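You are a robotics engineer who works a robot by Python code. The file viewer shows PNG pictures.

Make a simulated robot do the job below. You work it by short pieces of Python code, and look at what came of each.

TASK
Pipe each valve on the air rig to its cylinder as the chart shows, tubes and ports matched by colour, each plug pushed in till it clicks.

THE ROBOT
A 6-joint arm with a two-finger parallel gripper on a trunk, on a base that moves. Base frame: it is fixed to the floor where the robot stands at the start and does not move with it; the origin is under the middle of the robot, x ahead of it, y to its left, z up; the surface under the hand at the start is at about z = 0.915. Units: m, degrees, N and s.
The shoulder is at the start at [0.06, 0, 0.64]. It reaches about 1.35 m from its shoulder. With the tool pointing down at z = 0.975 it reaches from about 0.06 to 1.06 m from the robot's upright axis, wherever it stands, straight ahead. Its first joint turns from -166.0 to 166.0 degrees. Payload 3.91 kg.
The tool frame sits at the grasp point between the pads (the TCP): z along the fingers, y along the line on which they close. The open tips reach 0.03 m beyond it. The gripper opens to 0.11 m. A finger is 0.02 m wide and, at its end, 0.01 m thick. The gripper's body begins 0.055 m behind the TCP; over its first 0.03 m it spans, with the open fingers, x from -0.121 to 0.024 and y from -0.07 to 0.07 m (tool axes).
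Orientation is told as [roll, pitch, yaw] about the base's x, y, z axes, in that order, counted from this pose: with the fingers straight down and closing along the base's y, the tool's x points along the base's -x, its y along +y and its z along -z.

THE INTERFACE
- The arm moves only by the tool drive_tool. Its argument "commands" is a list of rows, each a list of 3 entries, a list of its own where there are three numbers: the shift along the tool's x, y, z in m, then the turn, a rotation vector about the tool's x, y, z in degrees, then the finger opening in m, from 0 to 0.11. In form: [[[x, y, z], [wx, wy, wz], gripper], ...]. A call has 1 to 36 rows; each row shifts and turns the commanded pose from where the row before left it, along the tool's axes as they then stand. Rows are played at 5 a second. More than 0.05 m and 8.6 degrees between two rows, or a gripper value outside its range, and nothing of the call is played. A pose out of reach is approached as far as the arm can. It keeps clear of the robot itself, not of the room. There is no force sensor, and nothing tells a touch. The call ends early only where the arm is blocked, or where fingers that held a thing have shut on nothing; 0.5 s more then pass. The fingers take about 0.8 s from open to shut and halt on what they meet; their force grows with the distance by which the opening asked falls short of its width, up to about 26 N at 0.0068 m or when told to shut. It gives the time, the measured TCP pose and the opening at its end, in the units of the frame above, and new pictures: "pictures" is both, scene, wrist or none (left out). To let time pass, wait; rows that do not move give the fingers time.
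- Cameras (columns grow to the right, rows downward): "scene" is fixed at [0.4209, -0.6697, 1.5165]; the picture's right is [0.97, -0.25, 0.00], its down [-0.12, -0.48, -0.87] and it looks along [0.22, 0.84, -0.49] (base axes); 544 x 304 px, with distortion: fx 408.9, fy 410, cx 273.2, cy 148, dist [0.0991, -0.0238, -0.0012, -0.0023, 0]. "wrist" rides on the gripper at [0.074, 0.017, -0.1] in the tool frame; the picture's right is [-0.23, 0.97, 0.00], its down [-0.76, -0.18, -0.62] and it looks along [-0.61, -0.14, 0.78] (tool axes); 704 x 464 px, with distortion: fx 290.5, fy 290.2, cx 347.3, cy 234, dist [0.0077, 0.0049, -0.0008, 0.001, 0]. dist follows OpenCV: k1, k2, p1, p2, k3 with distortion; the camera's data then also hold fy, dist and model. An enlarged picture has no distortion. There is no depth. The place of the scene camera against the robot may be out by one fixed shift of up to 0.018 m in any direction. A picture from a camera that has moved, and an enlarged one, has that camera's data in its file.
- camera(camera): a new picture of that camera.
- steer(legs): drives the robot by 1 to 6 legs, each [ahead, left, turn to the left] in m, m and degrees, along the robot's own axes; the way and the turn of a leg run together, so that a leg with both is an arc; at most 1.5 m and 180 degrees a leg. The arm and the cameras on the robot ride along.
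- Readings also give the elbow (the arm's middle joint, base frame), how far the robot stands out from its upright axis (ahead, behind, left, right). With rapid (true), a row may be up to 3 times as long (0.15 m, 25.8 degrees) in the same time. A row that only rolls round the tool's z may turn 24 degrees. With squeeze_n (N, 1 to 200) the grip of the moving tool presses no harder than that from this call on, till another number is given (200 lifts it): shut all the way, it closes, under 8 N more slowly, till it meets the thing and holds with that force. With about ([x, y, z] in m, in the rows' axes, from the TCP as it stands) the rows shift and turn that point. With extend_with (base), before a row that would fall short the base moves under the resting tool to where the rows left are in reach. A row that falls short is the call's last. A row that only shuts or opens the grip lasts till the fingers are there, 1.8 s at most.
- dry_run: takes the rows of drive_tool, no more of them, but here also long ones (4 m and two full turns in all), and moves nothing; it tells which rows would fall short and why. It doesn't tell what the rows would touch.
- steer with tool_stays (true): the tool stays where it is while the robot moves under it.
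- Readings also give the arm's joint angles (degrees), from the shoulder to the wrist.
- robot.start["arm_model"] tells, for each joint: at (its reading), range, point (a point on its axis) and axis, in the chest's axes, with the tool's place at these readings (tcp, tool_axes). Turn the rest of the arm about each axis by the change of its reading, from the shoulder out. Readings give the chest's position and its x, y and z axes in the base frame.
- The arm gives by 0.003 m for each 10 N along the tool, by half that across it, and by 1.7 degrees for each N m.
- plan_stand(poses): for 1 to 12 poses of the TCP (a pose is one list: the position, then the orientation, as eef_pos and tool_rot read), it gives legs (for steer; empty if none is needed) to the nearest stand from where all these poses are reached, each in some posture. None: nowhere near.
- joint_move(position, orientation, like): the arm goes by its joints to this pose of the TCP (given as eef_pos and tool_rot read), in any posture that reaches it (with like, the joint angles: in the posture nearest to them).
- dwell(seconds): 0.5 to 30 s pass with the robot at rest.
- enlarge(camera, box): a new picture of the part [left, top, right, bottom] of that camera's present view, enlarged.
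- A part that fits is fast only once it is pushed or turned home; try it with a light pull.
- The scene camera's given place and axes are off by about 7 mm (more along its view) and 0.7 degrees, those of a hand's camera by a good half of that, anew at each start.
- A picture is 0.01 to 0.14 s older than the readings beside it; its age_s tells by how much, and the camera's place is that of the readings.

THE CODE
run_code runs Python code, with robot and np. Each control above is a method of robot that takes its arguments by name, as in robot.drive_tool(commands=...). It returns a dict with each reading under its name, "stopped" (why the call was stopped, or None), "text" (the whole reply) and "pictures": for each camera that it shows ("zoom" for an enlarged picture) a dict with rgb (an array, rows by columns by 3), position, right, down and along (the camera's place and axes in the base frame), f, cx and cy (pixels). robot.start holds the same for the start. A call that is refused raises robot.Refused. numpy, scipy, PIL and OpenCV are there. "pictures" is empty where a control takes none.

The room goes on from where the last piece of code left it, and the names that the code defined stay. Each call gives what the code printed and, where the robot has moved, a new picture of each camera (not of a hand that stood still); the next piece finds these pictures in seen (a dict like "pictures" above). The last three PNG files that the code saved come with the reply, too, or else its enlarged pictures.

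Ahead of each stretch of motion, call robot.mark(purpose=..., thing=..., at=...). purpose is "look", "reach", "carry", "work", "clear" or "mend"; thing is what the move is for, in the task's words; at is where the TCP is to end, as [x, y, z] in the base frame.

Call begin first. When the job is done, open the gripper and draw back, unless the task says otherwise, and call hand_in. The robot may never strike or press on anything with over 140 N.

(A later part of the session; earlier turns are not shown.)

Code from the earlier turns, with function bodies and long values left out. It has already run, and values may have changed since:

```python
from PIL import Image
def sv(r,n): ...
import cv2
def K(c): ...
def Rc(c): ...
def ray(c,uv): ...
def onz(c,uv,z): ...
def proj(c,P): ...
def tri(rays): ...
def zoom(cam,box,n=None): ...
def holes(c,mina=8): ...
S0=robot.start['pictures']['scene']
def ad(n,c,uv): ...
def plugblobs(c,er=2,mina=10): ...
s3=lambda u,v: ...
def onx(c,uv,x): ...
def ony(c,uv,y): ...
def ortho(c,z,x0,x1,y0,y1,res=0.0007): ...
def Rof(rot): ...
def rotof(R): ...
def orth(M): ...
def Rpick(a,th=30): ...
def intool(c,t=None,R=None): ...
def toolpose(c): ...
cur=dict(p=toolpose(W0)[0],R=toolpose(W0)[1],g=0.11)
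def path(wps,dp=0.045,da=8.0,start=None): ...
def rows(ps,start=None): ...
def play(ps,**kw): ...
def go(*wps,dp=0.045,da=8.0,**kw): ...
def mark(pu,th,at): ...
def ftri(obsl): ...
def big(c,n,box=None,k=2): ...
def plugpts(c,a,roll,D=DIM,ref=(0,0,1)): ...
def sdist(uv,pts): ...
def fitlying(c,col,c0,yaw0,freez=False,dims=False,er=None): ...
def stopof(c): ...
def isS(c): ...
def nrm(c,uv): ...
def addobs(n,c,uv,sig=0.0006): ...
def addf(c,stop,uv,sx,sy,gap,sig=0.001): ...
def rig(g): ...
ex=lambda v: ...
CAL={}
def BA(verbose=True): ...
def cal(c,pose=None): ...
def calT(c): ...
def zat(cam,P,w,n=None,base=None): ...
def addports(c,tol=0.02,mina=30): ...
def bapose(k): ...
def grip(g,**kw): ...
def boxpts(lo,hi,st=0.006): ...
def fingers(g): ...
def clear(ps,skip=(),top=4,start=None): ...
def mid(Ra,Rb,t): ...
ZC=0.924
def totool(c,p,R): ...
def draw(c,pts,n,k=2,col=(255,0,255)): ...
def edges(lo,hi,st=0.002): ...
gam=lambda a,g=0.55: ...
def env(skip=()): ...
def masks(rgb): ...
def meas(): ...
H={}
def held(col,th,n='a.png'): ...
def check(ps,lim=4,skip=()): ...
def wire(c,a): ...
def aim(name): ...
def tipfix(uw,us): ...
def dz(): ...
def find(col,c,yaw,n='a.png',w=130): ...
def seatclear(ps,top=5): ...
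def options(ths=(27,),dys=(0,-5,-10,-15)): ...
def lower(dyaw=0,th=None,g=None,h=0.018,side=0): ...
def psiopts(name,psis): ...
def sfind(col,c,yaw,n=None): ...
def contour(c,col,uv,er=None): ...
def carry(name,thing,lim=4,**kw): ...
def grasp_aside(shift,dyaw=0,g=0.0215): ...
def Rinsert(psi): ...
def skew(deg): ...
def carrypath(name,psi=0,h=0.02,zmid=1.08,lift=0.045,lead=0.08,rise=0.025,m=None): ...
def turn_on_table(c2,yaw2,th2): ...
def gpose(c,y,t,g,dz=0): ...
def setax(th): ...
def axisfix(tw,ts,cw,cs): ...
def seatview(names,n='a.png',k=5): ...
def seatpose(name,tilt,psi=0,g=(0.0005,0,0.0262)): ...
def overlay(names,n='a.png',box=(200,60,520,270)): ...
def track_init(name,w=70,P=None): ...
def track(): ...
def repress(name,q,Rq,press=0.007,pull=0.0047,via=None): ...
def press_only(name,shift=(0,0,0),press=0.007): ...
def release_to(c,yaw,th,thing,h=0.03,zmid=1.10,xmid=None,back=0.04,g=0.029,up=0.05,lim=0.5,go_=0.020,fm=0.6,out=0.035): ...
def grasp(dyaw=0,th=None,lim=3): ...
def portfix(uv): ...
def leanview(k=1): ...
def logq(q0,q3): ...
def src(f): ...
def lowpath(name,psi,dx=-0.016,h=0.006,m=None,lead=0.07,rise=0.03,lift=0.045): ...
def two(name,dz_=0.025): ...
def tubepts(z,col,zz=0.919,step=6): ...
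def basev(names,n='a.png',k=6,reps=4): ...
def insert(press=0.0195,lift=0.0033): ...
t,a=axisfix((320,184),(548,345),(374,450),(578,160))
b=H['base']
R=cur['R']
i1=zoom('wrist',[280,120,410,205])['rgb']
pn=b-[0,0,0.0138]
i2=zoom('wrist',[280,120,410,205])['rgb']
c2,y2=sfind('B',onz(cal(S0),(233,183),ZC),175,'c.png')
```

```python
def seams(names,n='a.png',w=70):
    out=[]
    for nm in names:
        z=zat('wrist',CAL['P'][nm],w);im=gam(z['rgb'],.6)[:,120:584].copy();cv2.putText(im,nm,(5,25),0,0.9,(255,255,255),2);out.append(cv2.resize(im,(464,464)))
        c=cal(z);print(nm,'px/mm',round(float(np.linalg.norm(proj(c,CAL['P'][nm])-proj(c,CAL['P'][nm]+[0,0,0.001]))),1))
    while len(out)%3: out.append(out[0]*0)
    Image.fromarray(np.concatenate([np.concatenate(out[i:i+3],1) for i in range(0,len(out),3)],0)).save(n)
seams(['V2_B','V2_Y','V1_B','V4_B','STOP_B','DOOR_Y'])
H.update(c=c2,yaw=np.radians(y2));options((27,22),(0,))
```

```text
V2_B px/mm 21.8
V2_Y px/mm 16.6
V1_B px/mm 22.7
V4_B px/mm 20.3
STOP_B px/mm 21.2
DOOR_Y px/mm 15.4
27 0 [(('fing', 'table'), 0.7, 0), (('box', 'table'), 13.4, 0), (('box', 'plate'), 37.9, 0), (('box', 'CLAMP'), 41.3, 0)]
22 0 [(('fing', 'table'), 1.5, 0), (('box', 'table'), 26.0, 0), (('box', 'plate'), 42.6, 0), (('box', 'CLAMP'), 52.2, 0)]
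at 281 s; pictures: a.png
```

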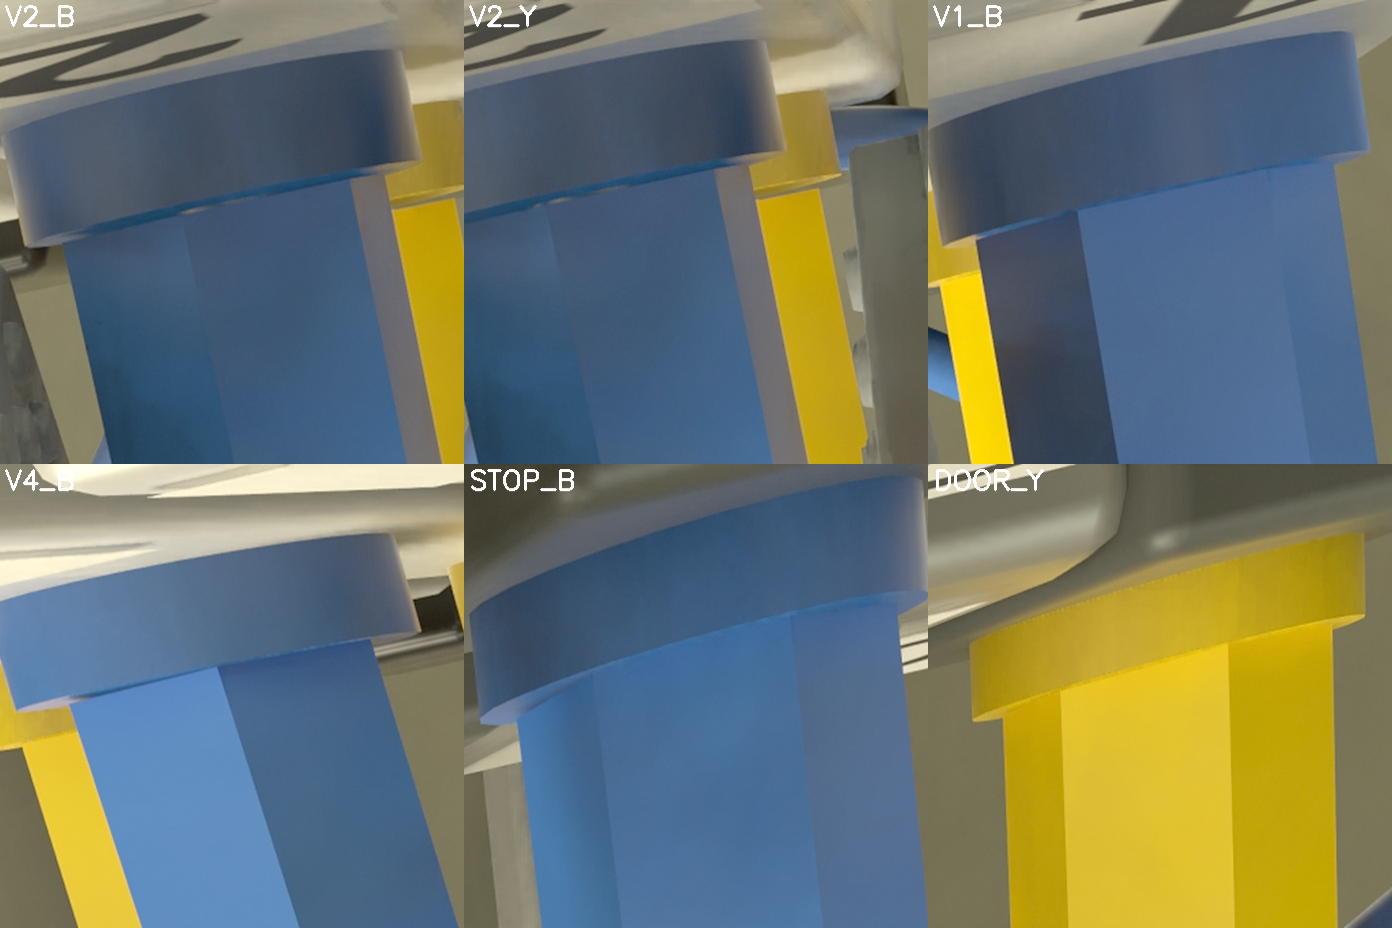

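```python
release_to(c2,y2,25,'other plug of the blue tube of valve 2',h=0.025,zmid=1.04,back=0.04,up=0.025,out=0.05,go_=0.021)
find('B',c2,y2);zoom('scene',[205,70,425,230],'b.png');basev(['V2_B','V2_Y'],'c.png')
```

```text
14 [(('fing', 'plugV1_B'), 4.1, 0), (('fing', 'portV2_B'), 6.3, 0), (('fing', 'portV1_B'), 7.0, 0), (('fing', 'neckV1_B'), 9.1, 0)] every row is in reach
t 284.1 stop None gap 0.0277 | cam-cmd mm [ 1.1  0.5 -2.3] eef-cmd [-0.9  1.  -0.6] rot [ 0.54 -0.01 -0.63] q [-17.3, 1.4, 0.0, 100.9, 10.0, 100.4, 22.6]
plug [0.5445 0.1923 0.924 ] yaw 176.2 res 0.5 free z [0.5445 0.1923 0.9233] 0.28
at 284 s; pictures: scene, wrist, a.png, b.png, c.png
```

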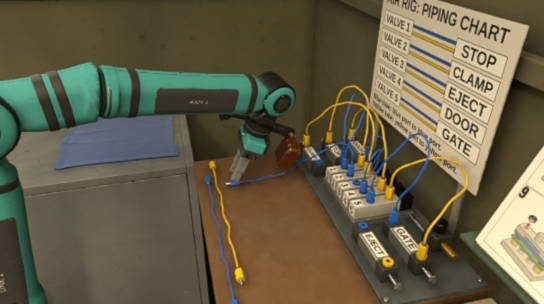

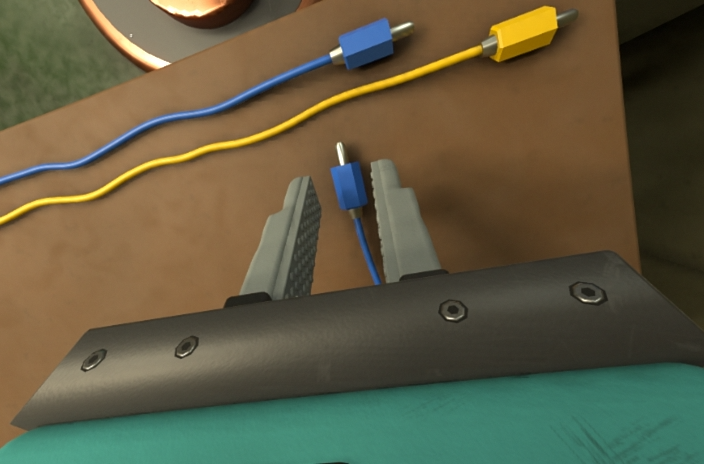

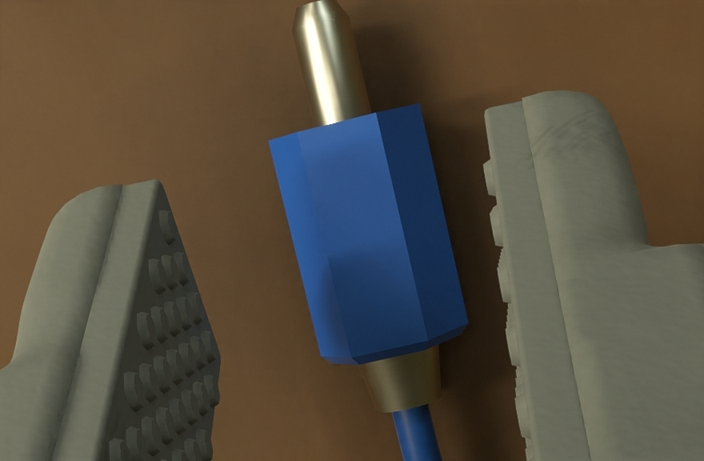

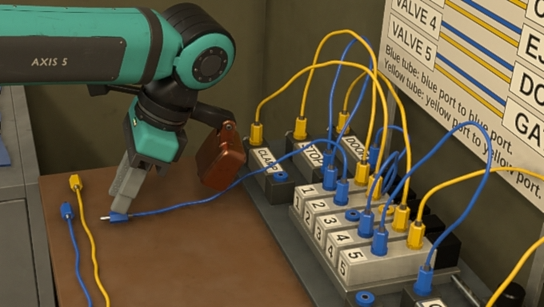

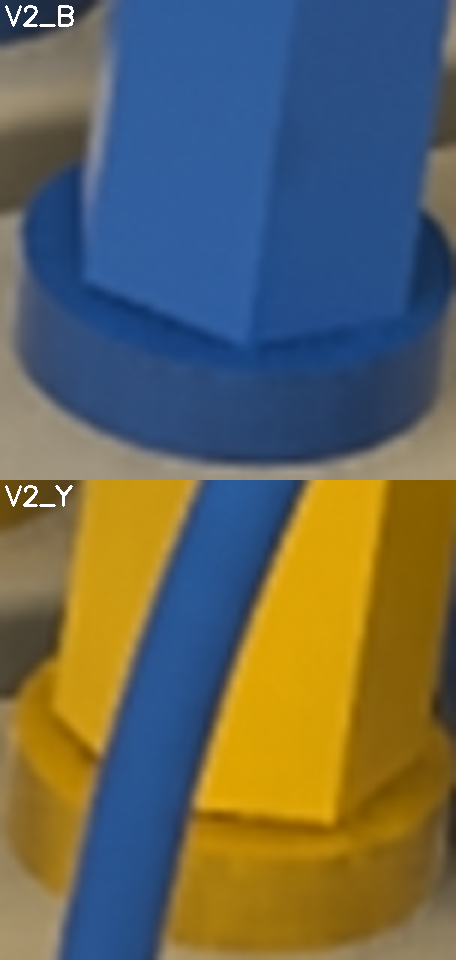

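```python
H['c'][2]=np.clip((ZC+H['zfree'])/2,0.9235,0.924);grasp()
psiopts('CLAMP_B',(-10,-5,0,5,10,15))
```

```text
[(('fing', 'table'), 0.6, 0), (('box', 'table'), 18.1, 0), (('box', 'plate'), 38.8, 0), (('box', 'CLAMP'), 45.7, 0)]
t 285.2 stop None gap 0.0277 | cam-cmd mm [ 1.4  0.3 -0.9] eef-cmd [-0.4 -0.2 -1.7] rot [ 0.34  0.24 -0.48] q [-17.5, 2.1, 0.0, 102.8, 9.4, 98.4, 21.1]
plug [0.5439 0.192  0.924 ] yaw 176.2 res 0.83 free z [0.544  0.1919 0.923 ] 0.36
before closing [0.0014 0.0001 0.0268] -0.021564296291444407
t 286.0 stop None gap 0.0145 | cam-cmd mm [ 1.   1.1 -3.1] eef-cmd [ 1.9  0.5 -1.5] rot [ 0.39  0.43 -0.46] q [-17.5, 2.1, 0.0, 102.7, 9.4, 98.4, 21.2]
in hand [ 1.8  0.1 25.9] yaw err 0.9 res 4.26
-10 [(('fing', 'valves'), 20.5, 0), (('cam', 'table'), 26.5, 0), (('fing', 'vbase'), 30.6, 0), (('fing', 'plate'), 41.6, 0)]
-5 [(('fing', 'valves'), 20.4, 0), (('cam', 'table'), 26.5, 0), (('fing', 'vbase'), 30.4, 0), (('fing', 'portV1_B'), 40.8, 0)]
0 [(('fing', 'valves'), 20.6, 0), (('cam', 'table'), 26.5, 0), (('fing', 'vbase'), 30.2, 0), (('fing', 'portV1_B'), 39.8, 0)]
5 [(('fing', 'valves'), 20.6, 0), (('cam', 'table'), 26.5, 0), (('fing', 'vbase'), 30.2, 0), (('fing', 'portV1_B'), 39.0, 0)]
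10 [(('fing', 'valves'), 20.3, 0), (('cam', 'table'), 26.5, 0), (('fing', 'vbase'), 30.3, 0), (('fing', 'portV1_B'), 38.5, 0)]
15 [(('fing', 'valves'), 19.7, 0), (('cam', 'table'), 26.5, 0), (('fing', 'vbase'), 30.5, 0), (('fing', 'portV1_B'), 38.3, 0)]
at 286 s; pictures: scene, wrist, a.png, c.png
```

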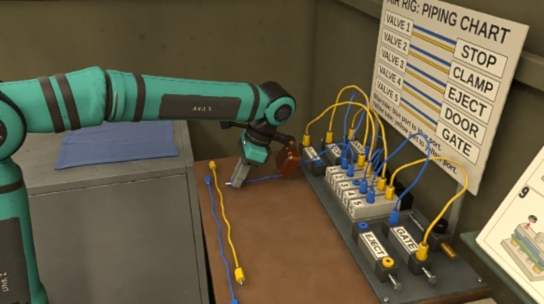

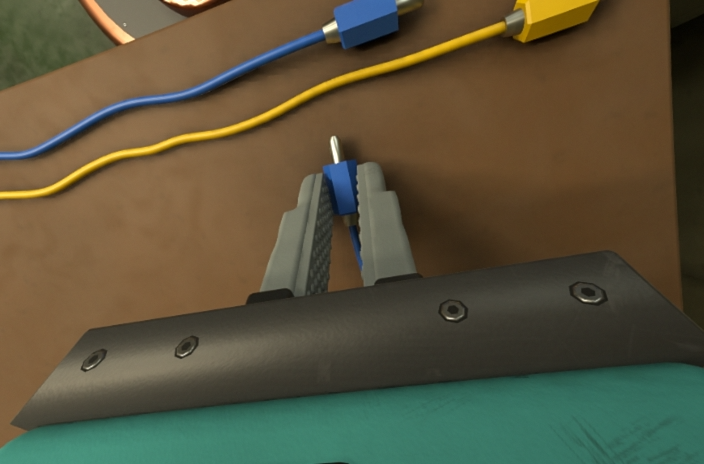

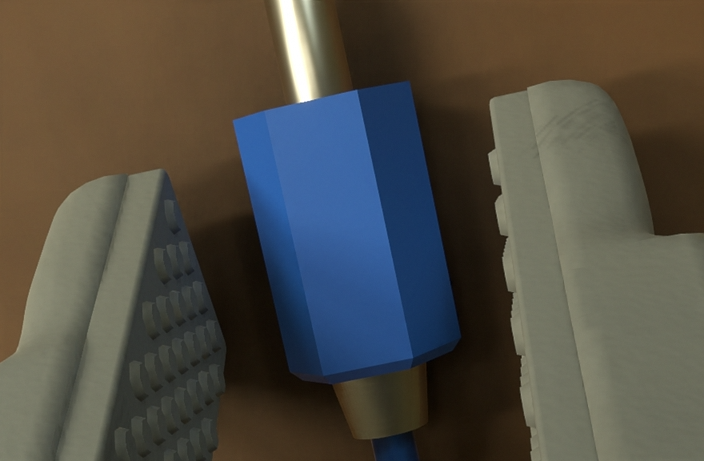

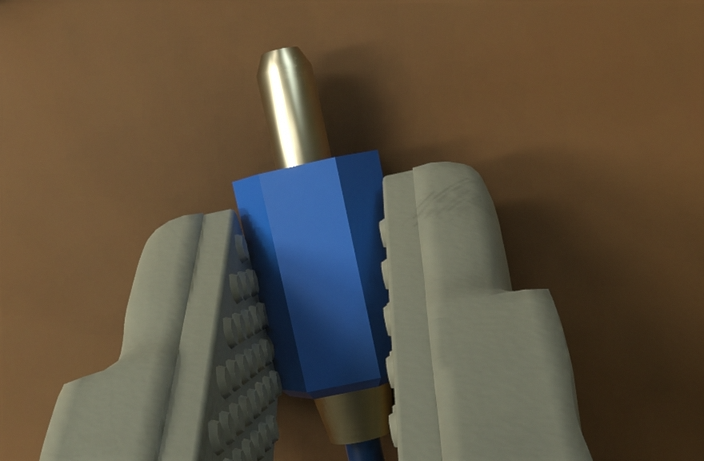

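```python
carry('CLAMP_B','other plug of the blue tube of valve 2, to the blue port of CLAMP',psi=5,m=[0.615,0.19,1.11],lead=0.035,rise=0.065)
```

```text
15 [(('fing', 'table'), 24.1, 0), (('fing', 'portCLAMP_B'), 34.9, 14), (('fing', 'valves'), 35.5, 14), (('fing', 'CLAMP'), 39.9, 14)] every row is in reach
seated [(('fing', 'portCLAMP_B'), 3.6, 0), (('fing', 'CLAMP'), 7.9, 0), (('fing', 'valves'), 20.6, 0), (('cam', 'table'), 28.5, 0), (('fing', 'vbase'), 31.9, 0)]
t 289.7 stop None gap 0.0145 | cam-cmd mm [-0.2 -2.8 -1.4] eef-cmd [-0.1 -2.5 -1.1] rot [ 0.36  0.04 -0.29] q [-17.4, -6.5, 0.0, 114.5, -57.7, 13.5, 62.7]
ports ['CLAMP_B'] fix mm [ 0.1 -0.2  0.7] res 1.4 TIP-PORT [ 0.  -2.8 19.4] axis [-0.0003  0.0061 -1.    ]
at 290 s; pictures: scene, wrist, a.png, b.png, c.png
```

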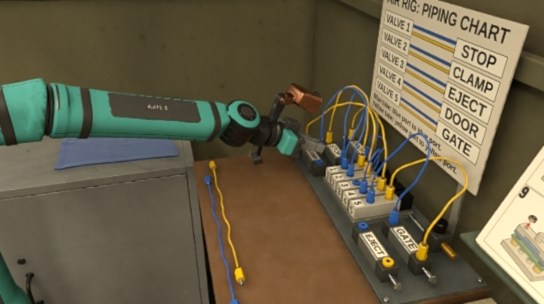

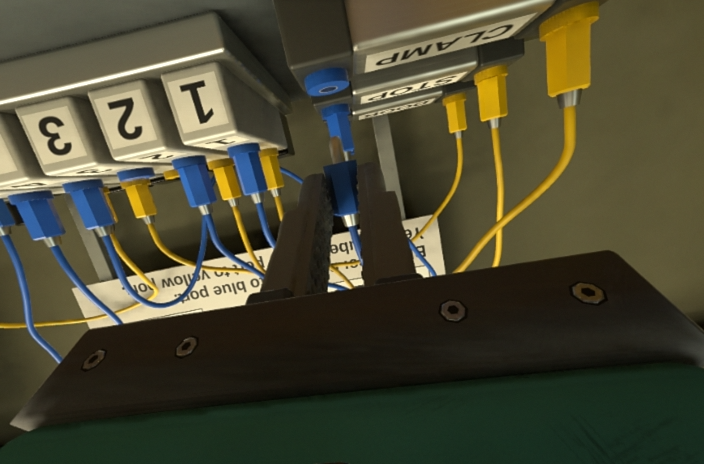

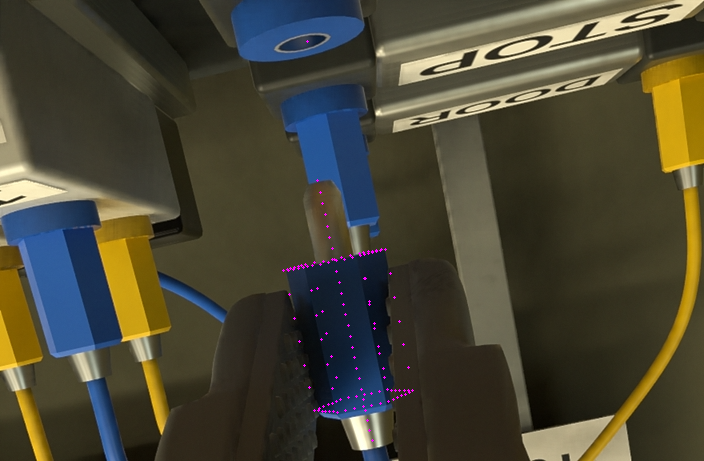

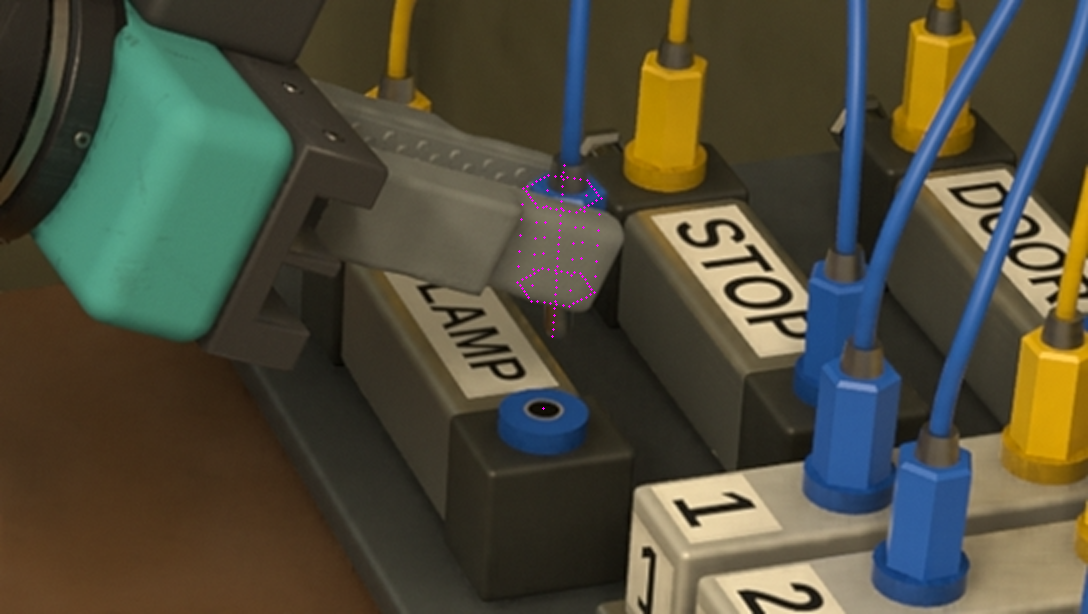

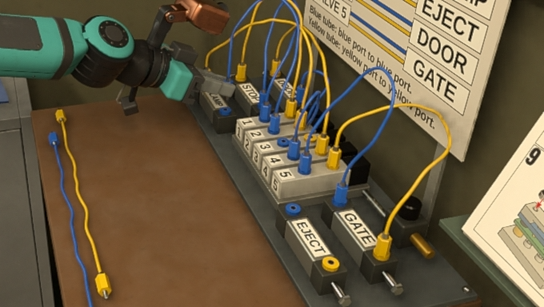

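```python
portfix((302,43));tipfix((319,181),(555,335));insert()
cY,yY=sfind('Y',(0.498,0.295),90)
```

```text
camera shift [-0.0122  0.7372 -0.1205]
tip-port [ 1.  -1.9 19.3] [0.0001, 0.0001]
t 291.1 stop None gap 0.0145 | cam-cmd mm [-0.5 -2.3 -0.7] eef-cmd [-0.2 -1.   0.6] rot [ 0.42  0.05 -0.32] q [-17.6, -5.8, 0.0, 116.5, -68.1, 12.5, 73.4]
t 292.1 stop None gap 0.0145 | cam-cmd mm [-1.  -0.5  4.4] eef-cmd [-1.5 -1.4  3.9] rot [ 0.4  -0.61 -0.28] q [-17.6, -5.6, 0.0, 117.5, -76.7, 12.0, 82.2]
t 292.8 stop None gap 0.0145 | cam-cmd mm [ 0.3 -1.7 -3.5] eef-cmd [-1.1 -1.2 -4.3] rot [ 0.26  0.34 -0.43] q [-17.7, -5.6, 0.0, 117.1, -70.6, 12.4, 76.1]
give mm: entry 1.2 press 5.4 pull -2.7; depth pressed 14.1 pulled 13.4 plug moved (array([0.49, 0.  , 0.14]), 0.96)
scene [0.501  0.2894 0.924 ] 89.7 0.87
at 293 s; pictures: scene, wrist, a.png, b.png
```

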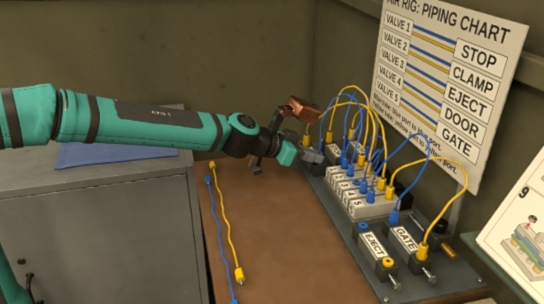

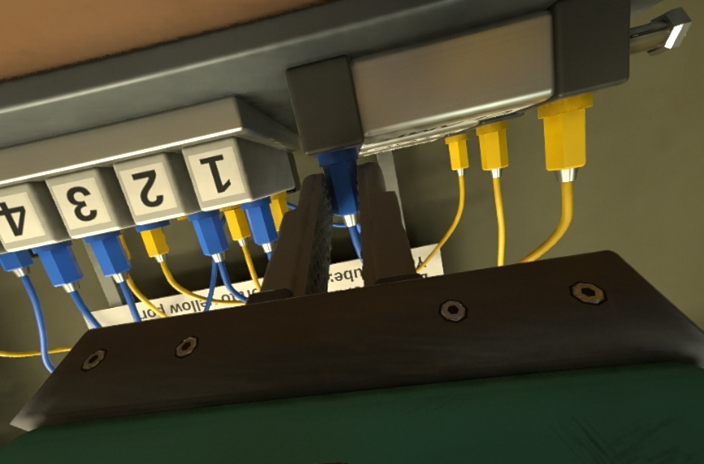

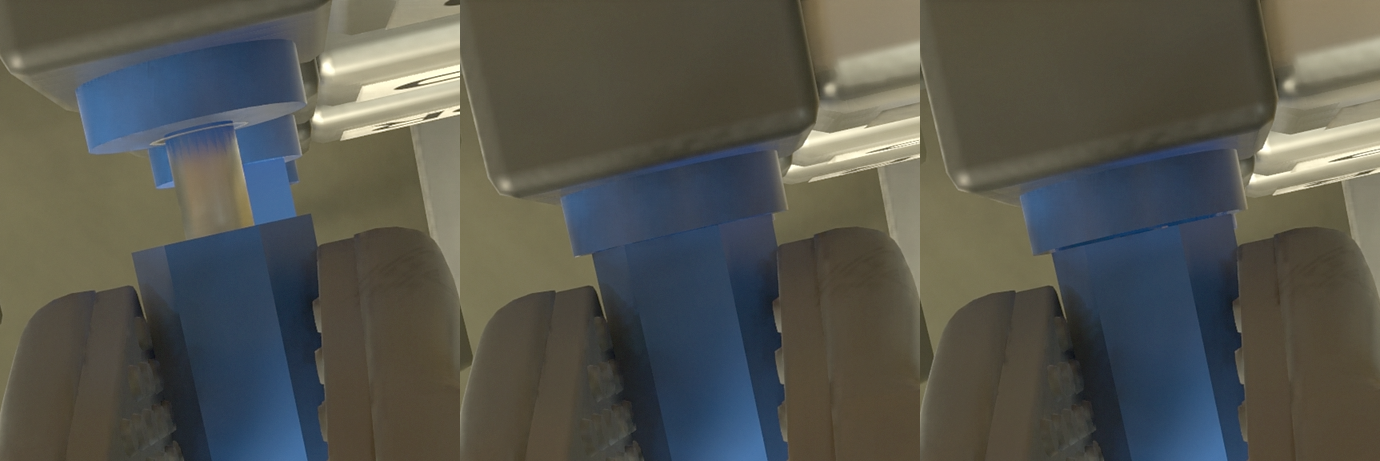

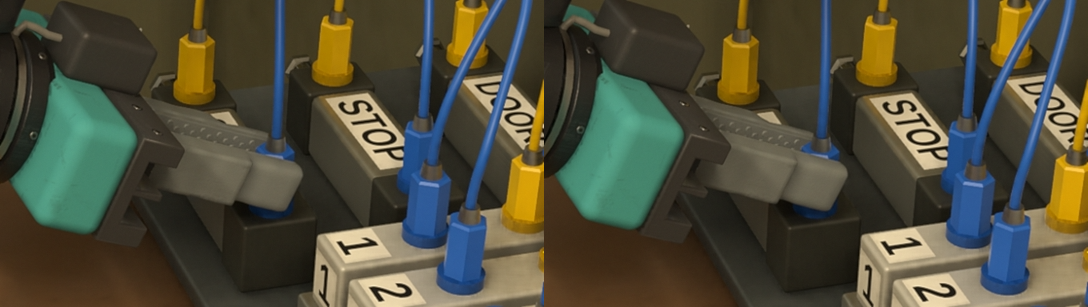

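```python
H['neutral']=H['base']-[0,0,0.016]
release_to(cY,yY,27,'plug of the yellow tube for valve 3',h=0.025,zmid=1.04,back=0.04,up=0.025,out=0.05,go_=0.022)
find('Y',cY,yY);basev(['CLAMP_B','CLAMP_Y','V2_B','V2_Y'],'c.png')
z=zat('scene',CAL['P']['V3_Y']+[0,0,0.03],130);Image.fromarray(cv2.resize(gam(z['rgb'],.7),None,fx=2,fy=2,interpolation=cv2.INTER_CUBIC)).save('b.png')
```

```text
18 [(('fing', 'portCLAMP_B'), 6.6, 0), (('fing', 'CLAMP'), 11.4, 0), (('fing', 'valves'), 24.3, 0), (('fing', 'table'), 25.7, 17)] every row is in reach
t 293.9 stop None gap 0.0215 | cam-cmd mm [ 0.6 -0.2  0.2] eef-cmd [ 1.2 -1.  -0.5] rot [ 0.25  0.41 -0.45] q [-17.7, -5.4, 0.0, 117.1, -71.5, 12.4, 77.0]
t 298.1 stop None gap 0.0277 | cam-cmd mm [ 2.   0.2 -0.8] eef-cmd [ 0.5  1.3 -0.3] rot [ 0.52 -0.03 -0.54] q [-22.6, -11.1, 0.0, 113.7, 27.2, 68.1, 105.2]
plug [0.5004 0.2903 0.924 ] yaw 89.9 res 0.64 free z [0.5003 0.2903 0.9233] 0.4
at 298 s; pictures: scene, wrist, a.png, c.png, b.png
```

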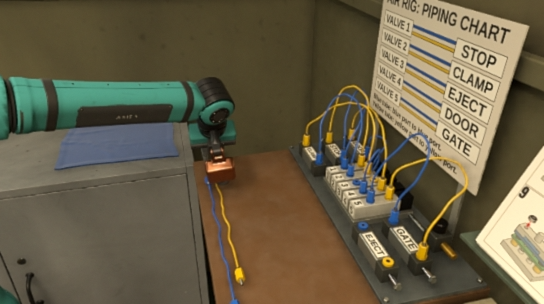

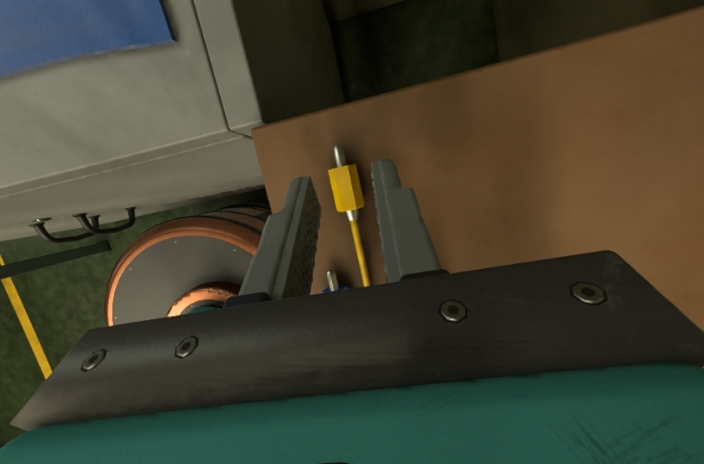

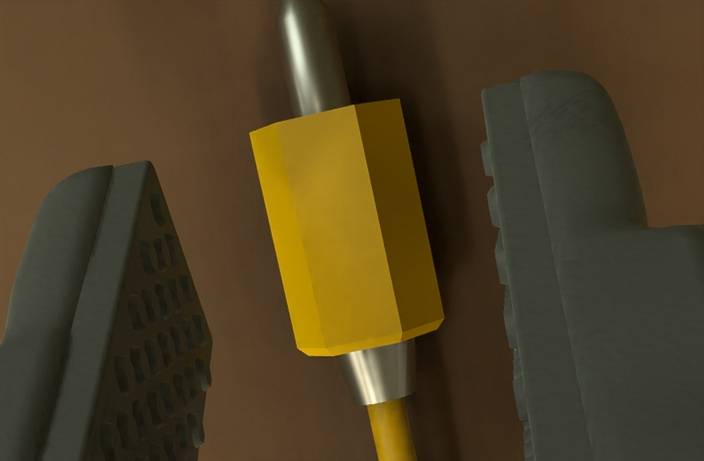

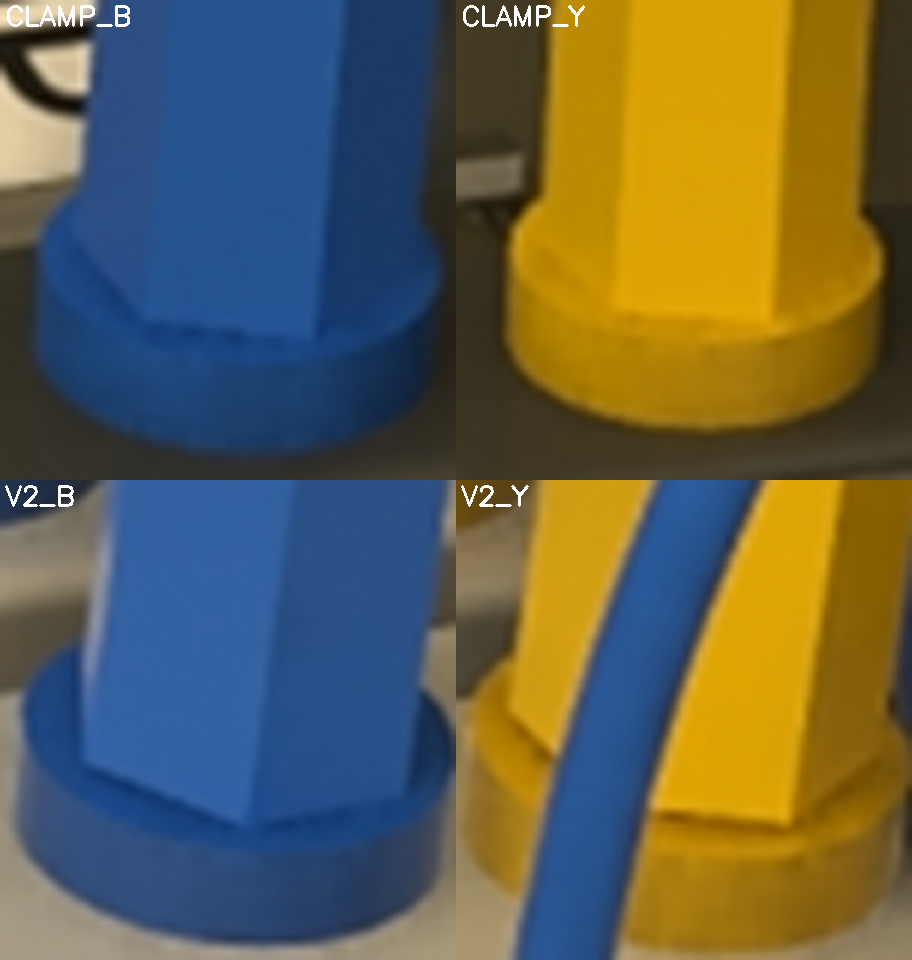

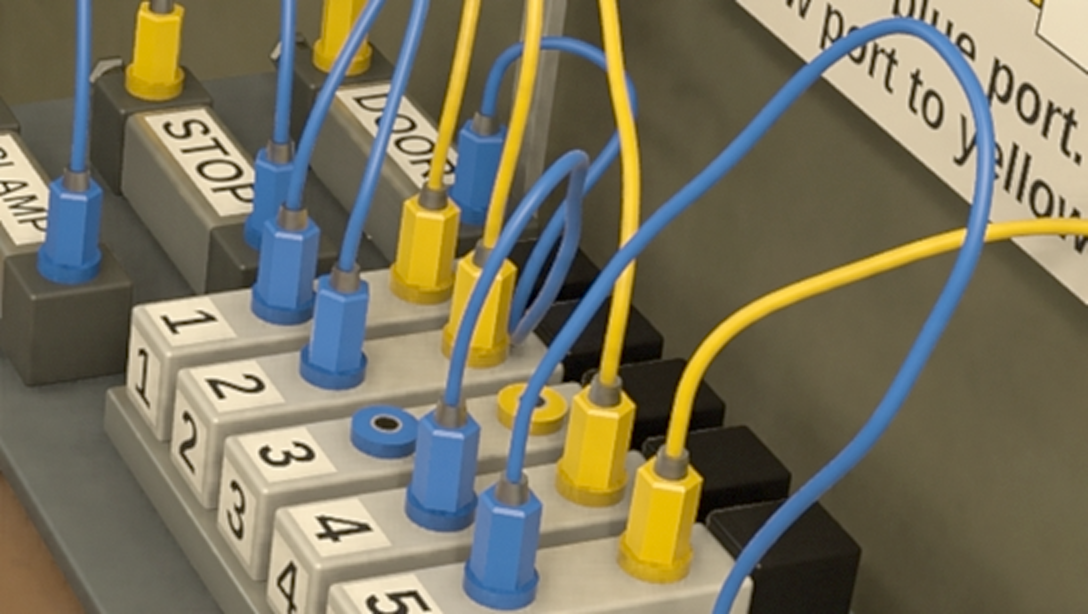

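```python
H['c'][2]=np.clip((ZC+H['zfree'])/2,0.9235,0.924);grasp()
for psi in (-2,0,2):
    ps=lowpath('V3_Y',psi,dx=0,h=0.009,m=[0.60,0.15,1.06],lead=0.085,rise=0.025);print(psi,len(ps),clear(ps,top=5),robot.dry_run(commands=rows(ps))['text'][:200]);seatclear(ps,6)
```

```text
[(('fing', 'table'), 0.3, 0), (('box', 'table'), 13.1, 0), (('body', 'table'), 64.5, 0), (('wrist', 'table'), 107.7, 0)]
t 299.1 stop None gap 0.0277 | cam-cmd mm [ 1.9 -0.2 -1. ] eef-cmd [ 1.6  1.6 -0. ] rot [ 0.52 -0.03 -0.72] q [-22.7, -10.9, 0.0, 116.2, 27.7, 65.7, 103.9]
plug [0.5014 0.2905 0.924 ] yaw 89.9 res 1.28 free z [0.5012 0.2904 0.9228] 0.71
before closing [0.0007 0.0003 0.0264] -0.050152507888071796
t 299.6 stop None gap 0.0145 | cam-cmd mm [ 1.7 -0.5 -1.2] eef-cmd [ 1.3  1.3 -0.3] rot [ 0.5   0.02 -0.72] q [-22.7, -10.9, 0.0, 116.2, 27.7, 65.7, 104.0]
in hand [ 1.1  0.3 26.3] yaw err 0.7 res 6.96
-2 20 [(('fing', 'neckV2_B'), 8.1, 18), (('fing', 'plugV4_Y'), 9.2, 19), (('fing', 'plugV2_Y'), 9.5, 19), (('fing', 'neckV4_B'), 10.5, 19), (('fing', 'plugV2_B'), 11.8, 18)] every row is in reach
seated [(('fing', 'valves'), -4.0, 0), (('fing', 'plugV2_B'), -1.1, 0), (('fing', 'plugV4_B'), 1.4, 0), (('fing', 'portV3_Y'), 2.2, 0), (('fing', 'neckV2_B'), 4.0, 0), (('fing', 'portV4_Y'), 4.1, 0)]
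0 20 [(('fing', 'plugV4_Y'), 9.1, 19), (('fing', 'neckV4_B'), 9.2, 18), (('fing', 'plugV2_Y'), 9.6, 19), (('fing', 'neckV2_B'), 9.7, 18), (('fing', 'plugV4_B'), 12.1, 18)] every row is in reach
seated [(('fing', 'valves'), -4.0, 0), (('fing', 'plugV4_B'), 0.1, 0), (('fing', 'plugV2_B'), 0.6, 0), (('fing', 'portV3_Y'), 2.2, 0), (('fing', 'portV4_Y'), 4.1, 0), (('fing', 'portV2_Y'), 4.6, 0)]
2 20 [(('fing', 'neckV4_B'), 7.6, 18), (('fing', 'plugV4_Y'), 9.0, 19), (('fing', 'plugV2_Y'), 9.7, 19), (('fing', 'neckV2_B'), 11.1, 19), (('fing', 'plugV4_B'), 11.4, 18)] every row is in reach
seated [(('fing', 'valves'), -4.0, 0), (('fing', 'plugV4_B'), -1.6, 0), (('fing', 'plugV2_B'), 1.9, 0), (('fing', 'portV3_Y'), 2.0, 0), (('fing', 'neckV4_B'), 3.5, 0), (('fing', 'portV4_Y'), 3.8, 0)]
at 300 s; pictures: scene, wrist, a.png, c.png
```

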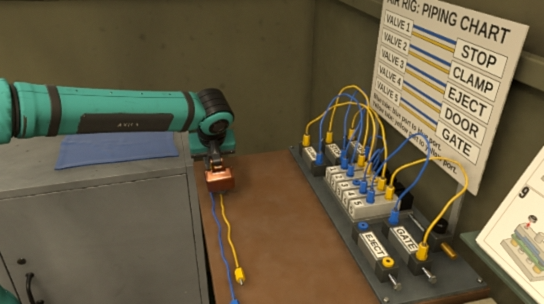

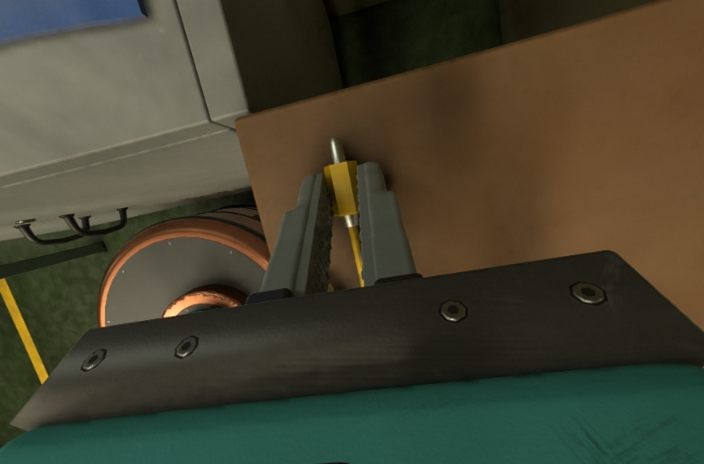

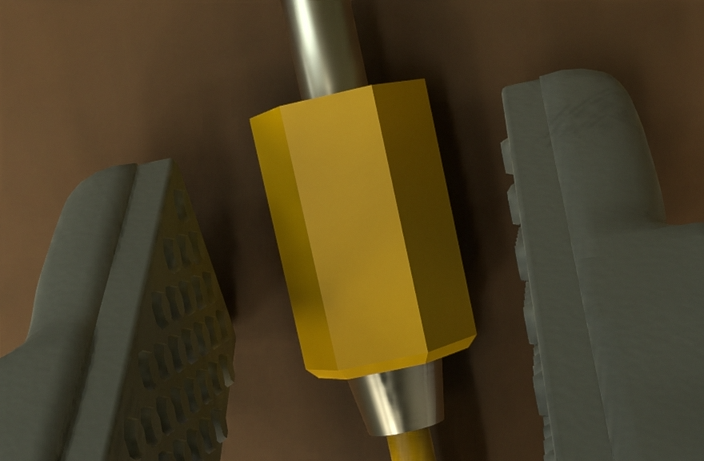

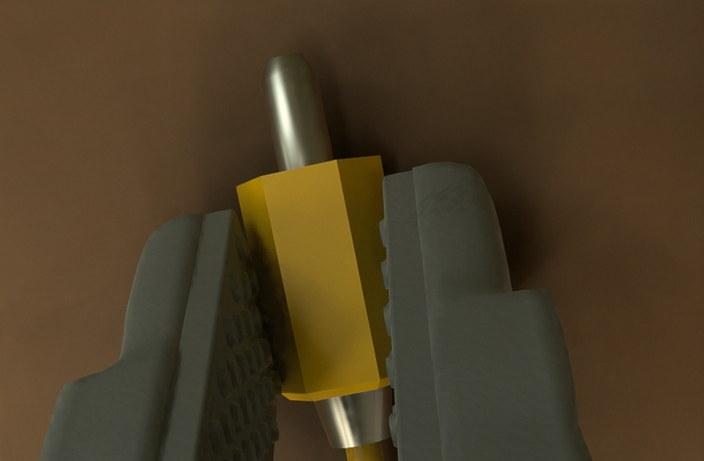

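```python
psiopts('V3_Y',(0,))
ps=lowpath('V3_Y',0,dx=0,h=0.011,m=[0.60,0.15,1.06],lead=0.085,rise=0.025);check(ps)
mark('carry','plug of the yellow tube, to the yellow port of valve 3',CAL['P']['V3_Y']-ps[-1][1]@H['tip']);play(ps);aim('V3_Y');zoom('scene',[225,70,445,290],'c.png');
```

```text
0 [(('fing', 'portV3_Y'), 2.3, 0), (('fing', 'portV4_Y'), 4.2, 0), (('fing', 'portV2_Y'), 4.7, 0), (('fing', 'valves'), 5.0, 0)]
20 [(('fing', 'plugV4_Y'), 9.1, 19), (('fing', 'neckV4_B'), 9.5, 19), (('fing', 'plugV2_Y'), 9.6, 19), (('fing', 'neckV2_B'), 10.0, 19)] every row is in reach
t 304.2 stop None gap 0.0145 | cam-cmd mm [-1.6 -2.3 -1.9] eef-cmd [-1.9 -3.1 -1.7] rot [ 0.27  0.02 -0.76] q [-4.2, -0.3, 0.0, 106.9, -22.8, 11.1, 25.0]
ports ['V3_Y', 'V3_B'] fix mm [ 0.2 -0.2  1.2] res 2.4 TIP-PORT [-1.5 -3.  10.4] axis [-0.0005  0.0046 -1.    ]
at 305 s; pictures: scene, wrist, a.png, b.png, c.png
```

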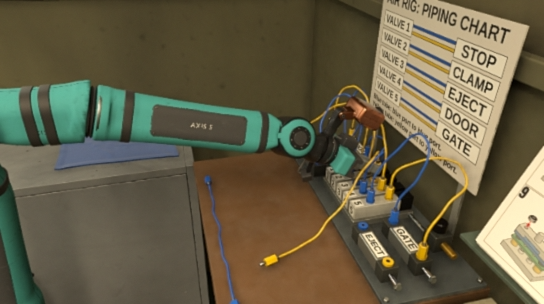

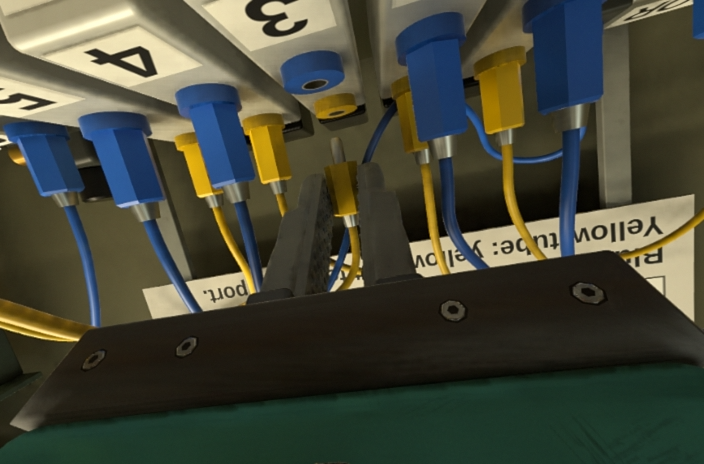

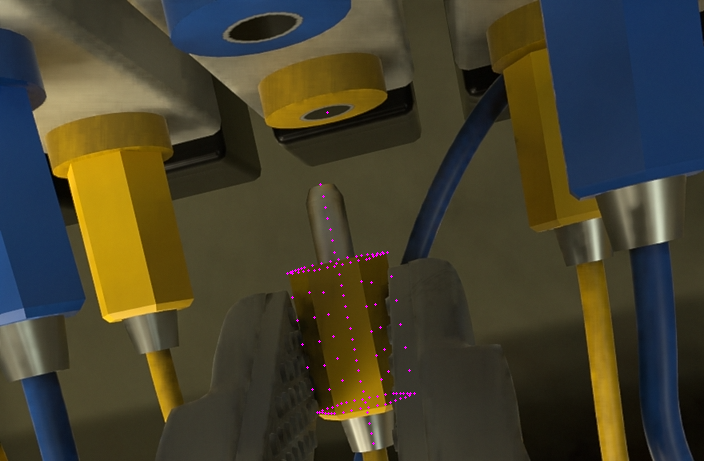

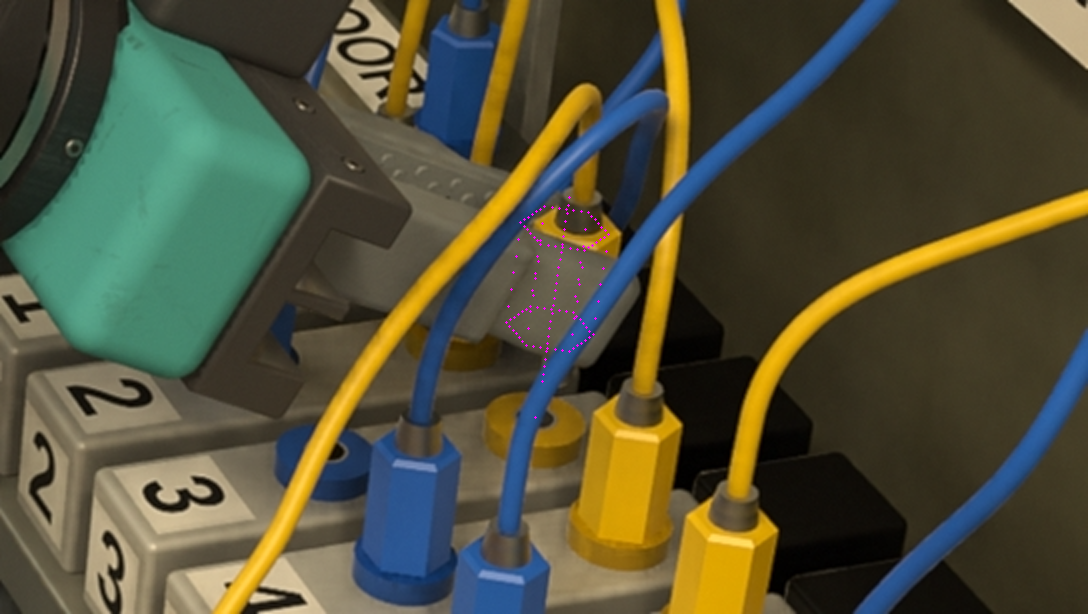

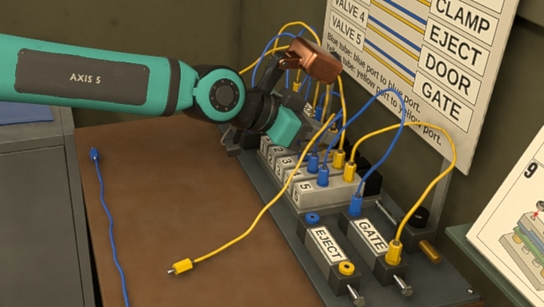

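```python
im=gam(H['ss']['rgb'],.6)[80:240,200:360];im=cv2.resize(im,None,fx=6,fy=6,interpolation=cv2.INTER_CUBIC);Image.fromarray(im).save('a.png')
p2,R2=H['pose'];print(proj(H['ss'],p2+R2@H['tip'])*2+0.5,proj(H['ss'],p2+R2@(H['g']-H['ax']*0.0188))*2+0.5,proj(H['ss'],p2+R2@(H['tip']-H['ax']*0.005))*2+0.5)
```

```text
[[541.5213 381.0843]] [[569.3718 193.6785]] [[544.7645 359.2609]]
at 305 s; pictures: a.png
```

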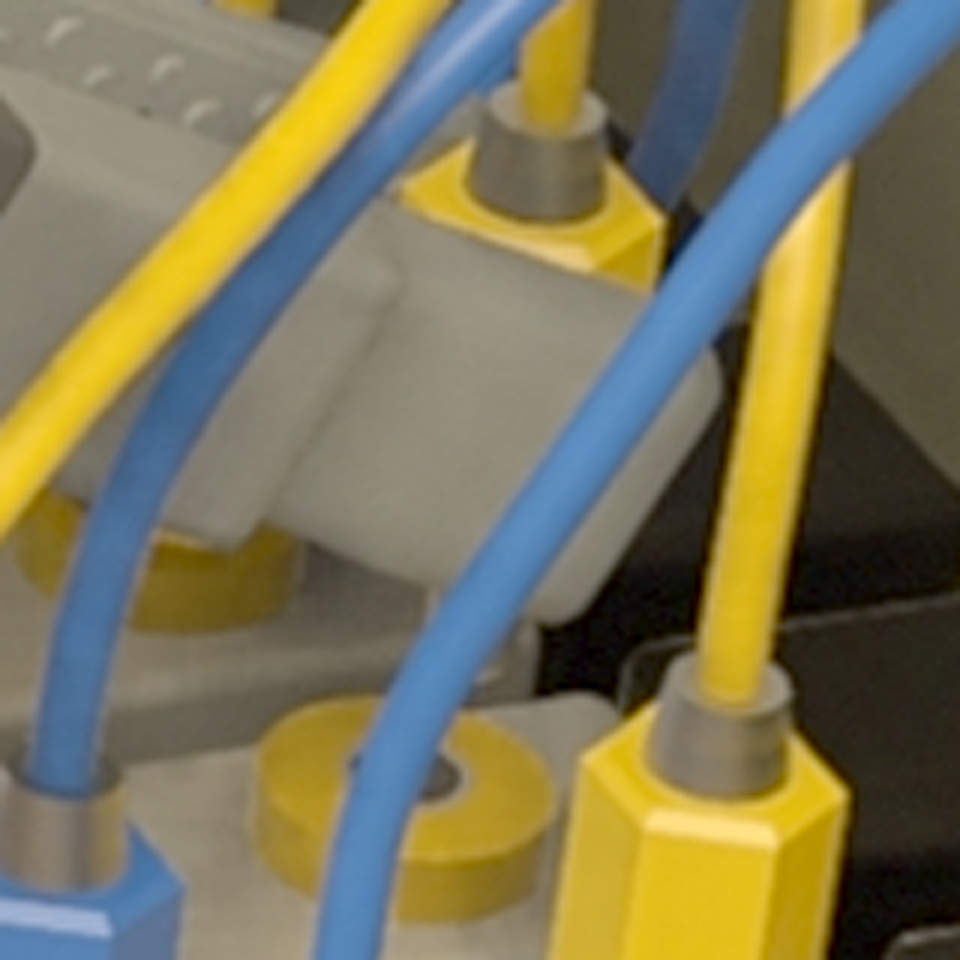

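```python
portfix((327,113));tipfix((323,184),(554,386));axisfix((323,184),(554,386),(374,451),(582.7,196));insert()
```

```text
camera shift [-0.0455 -0.0243 -0.1967]
tip-port [ 1.1 -3.2  9.5] [0.0004, 0.0004]
len 0.043253497508266354 lean deg [0.5974 0.9939] [0.0004, 0.0004] [0.0006, 0.0006]
t 305.7 stop None gap 0.0145 | cam-cmd mm [-0.7 -3.1 -0. ] eef-cmd [-0.8 -2.9 -0.9] rot [ 0.27 -0.1  -0.69] q [-4.6, 0.0, 0.0, 108.2, -28.4, 9.8, 30.8]
t 306.8 stop None gap 0.0145 | cam-cmd mm [-1.8 -3.3  4.8] eef-cmd [-0.4 -3.7  4.8] rot [ 0.21 -0.91 -0.65] q [-4.5, 0.2, 0.0, 109.3, -34.4, 8.0, 36.7]
t 307.6 stop None gap 0.0145 | cam-cmd mm [ 0.1 -2.7 -5.2] eef-cmd [-0.4 -3.2 -4.6] rot [ 0.18  0.38 -0.84] q [-4.6, 0.2, 0.0, 108.7, -29.5, 9.6, 31.9]
give mm: entry 1.3 press 6.6 pull -3.1; depth pressed 12.9 pulled 12.7 plug moved (array([ 0.61, -0.  ,  0.04]), 0.95)
at 308 s; pictures: scene, wrist, a.png, b.png
```

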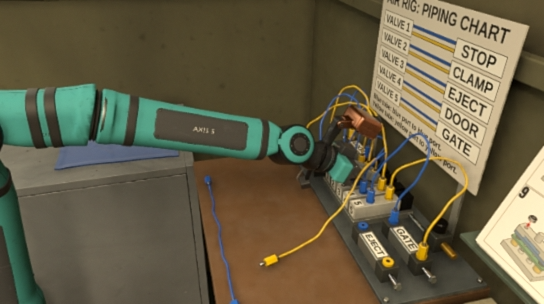

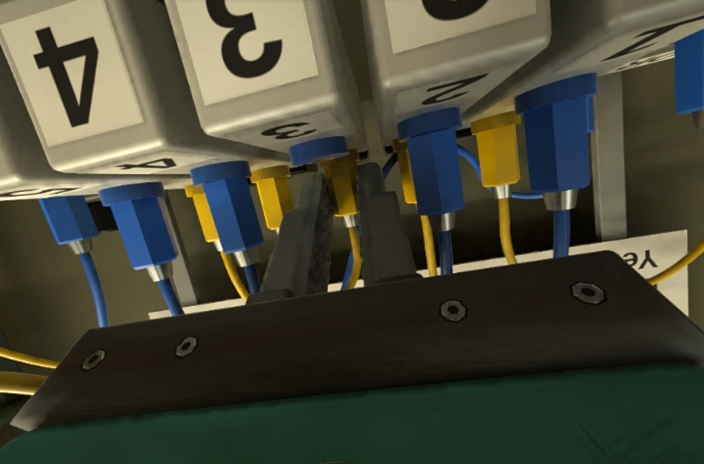

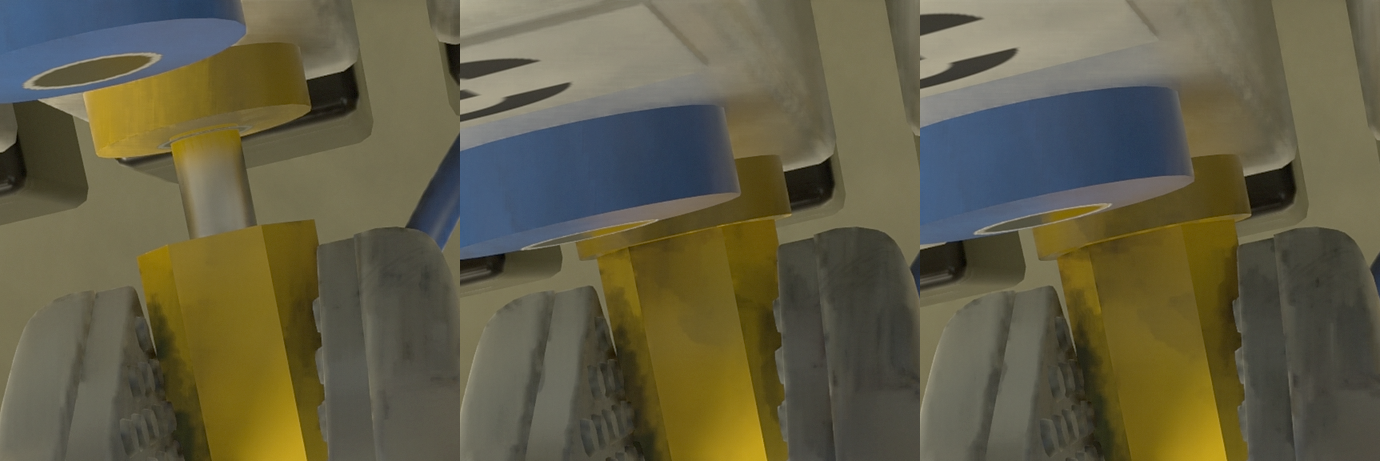

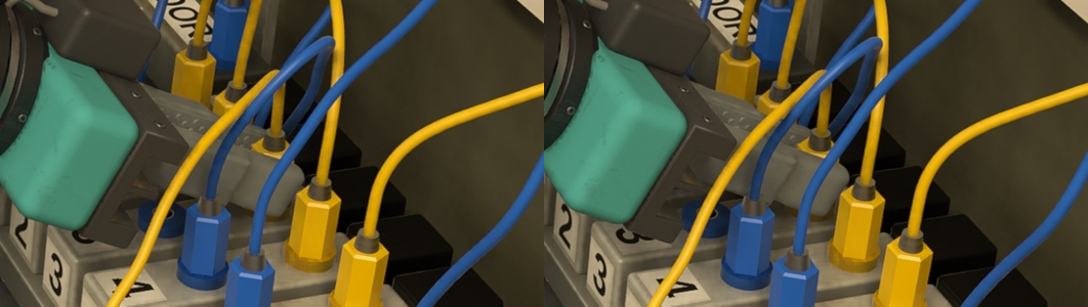

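```python
c2,y2=sfind('Y',onz(cal(S0),(271,260),ZC),-165,'c.png')
H.update(c=c2,yaw=np.radians(y2));options((27,24,22,20),(0,10))
seams(['V3_Y','V2_Y','V2_B','V4_B','V5_B','V1_B'])
```

```text
scene [ 0.5656 -0.09    0.924 ] -166.1 0.67
27 0 [(('fing', 'table'), 0.7, 0), (('box', 'table'), 13.4, 0), (('box', 'plate'), 21.9, 0), (('box', 'EJECT'), 22.3, 0)]
27 10 [(('fing', 'table'), 0.7, 0), (('box', 'table'), 13.4, 0), (('box', 'plate'), 27.1, 0), (('box', 'EJECT'), 28.9, 0)]
24 0 [(('fing', 'table'), 1.1, 0), (('box', 'table'), 21.0, 0), (('box', 'plate'), 25.3, 0), (('box', 'EJECT'), 28.2, 0)]
24 10 [(('fing', 'table'), 1.1, 0), (('box', 'table'), 21.0, 0), (('box', 'plate'), 32.1, 0), (('box', 'EJECT'), 33.2, 0)]
22 0 [(('fing', 'table'), 1.5, 0), (('box', 'table'), 26.0, 0), (('box', 'plate'), 28.7, 0), (('box', 'EJECT'), 32.1, 0)]
22 10 [(('fing', 'table'), 1.5, 0), (('box', 'table'), 26.0, 0), (('box', 'plate'), 35.2, 0), (('box', 'EJECT'), 36.2, 0)]
20 0 [(('fing', 'table'), 1.8, 0), (('box', 'table'), 31.1, 0), (('box', 'plate'), 32.6, 0), (('box', 'EJECT'), 35.8, 0)]
20 10 [(('fing', 'table'), 1.8, 0), (('box', 'table'), 31.1, 0), (('box', 'plate'), 38.7, 0), (('box', 'EJECT'), 39.3, 0)]
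V3_Y px/mm 21.7
V2_Y px/mm 22.5
V2_B px/mm 33.5
V4_B px/mm 29.8
V5_B px/mm 28.4
V1_B px/mm 35.9
at 308 s; pictures: c.png, a.png
```

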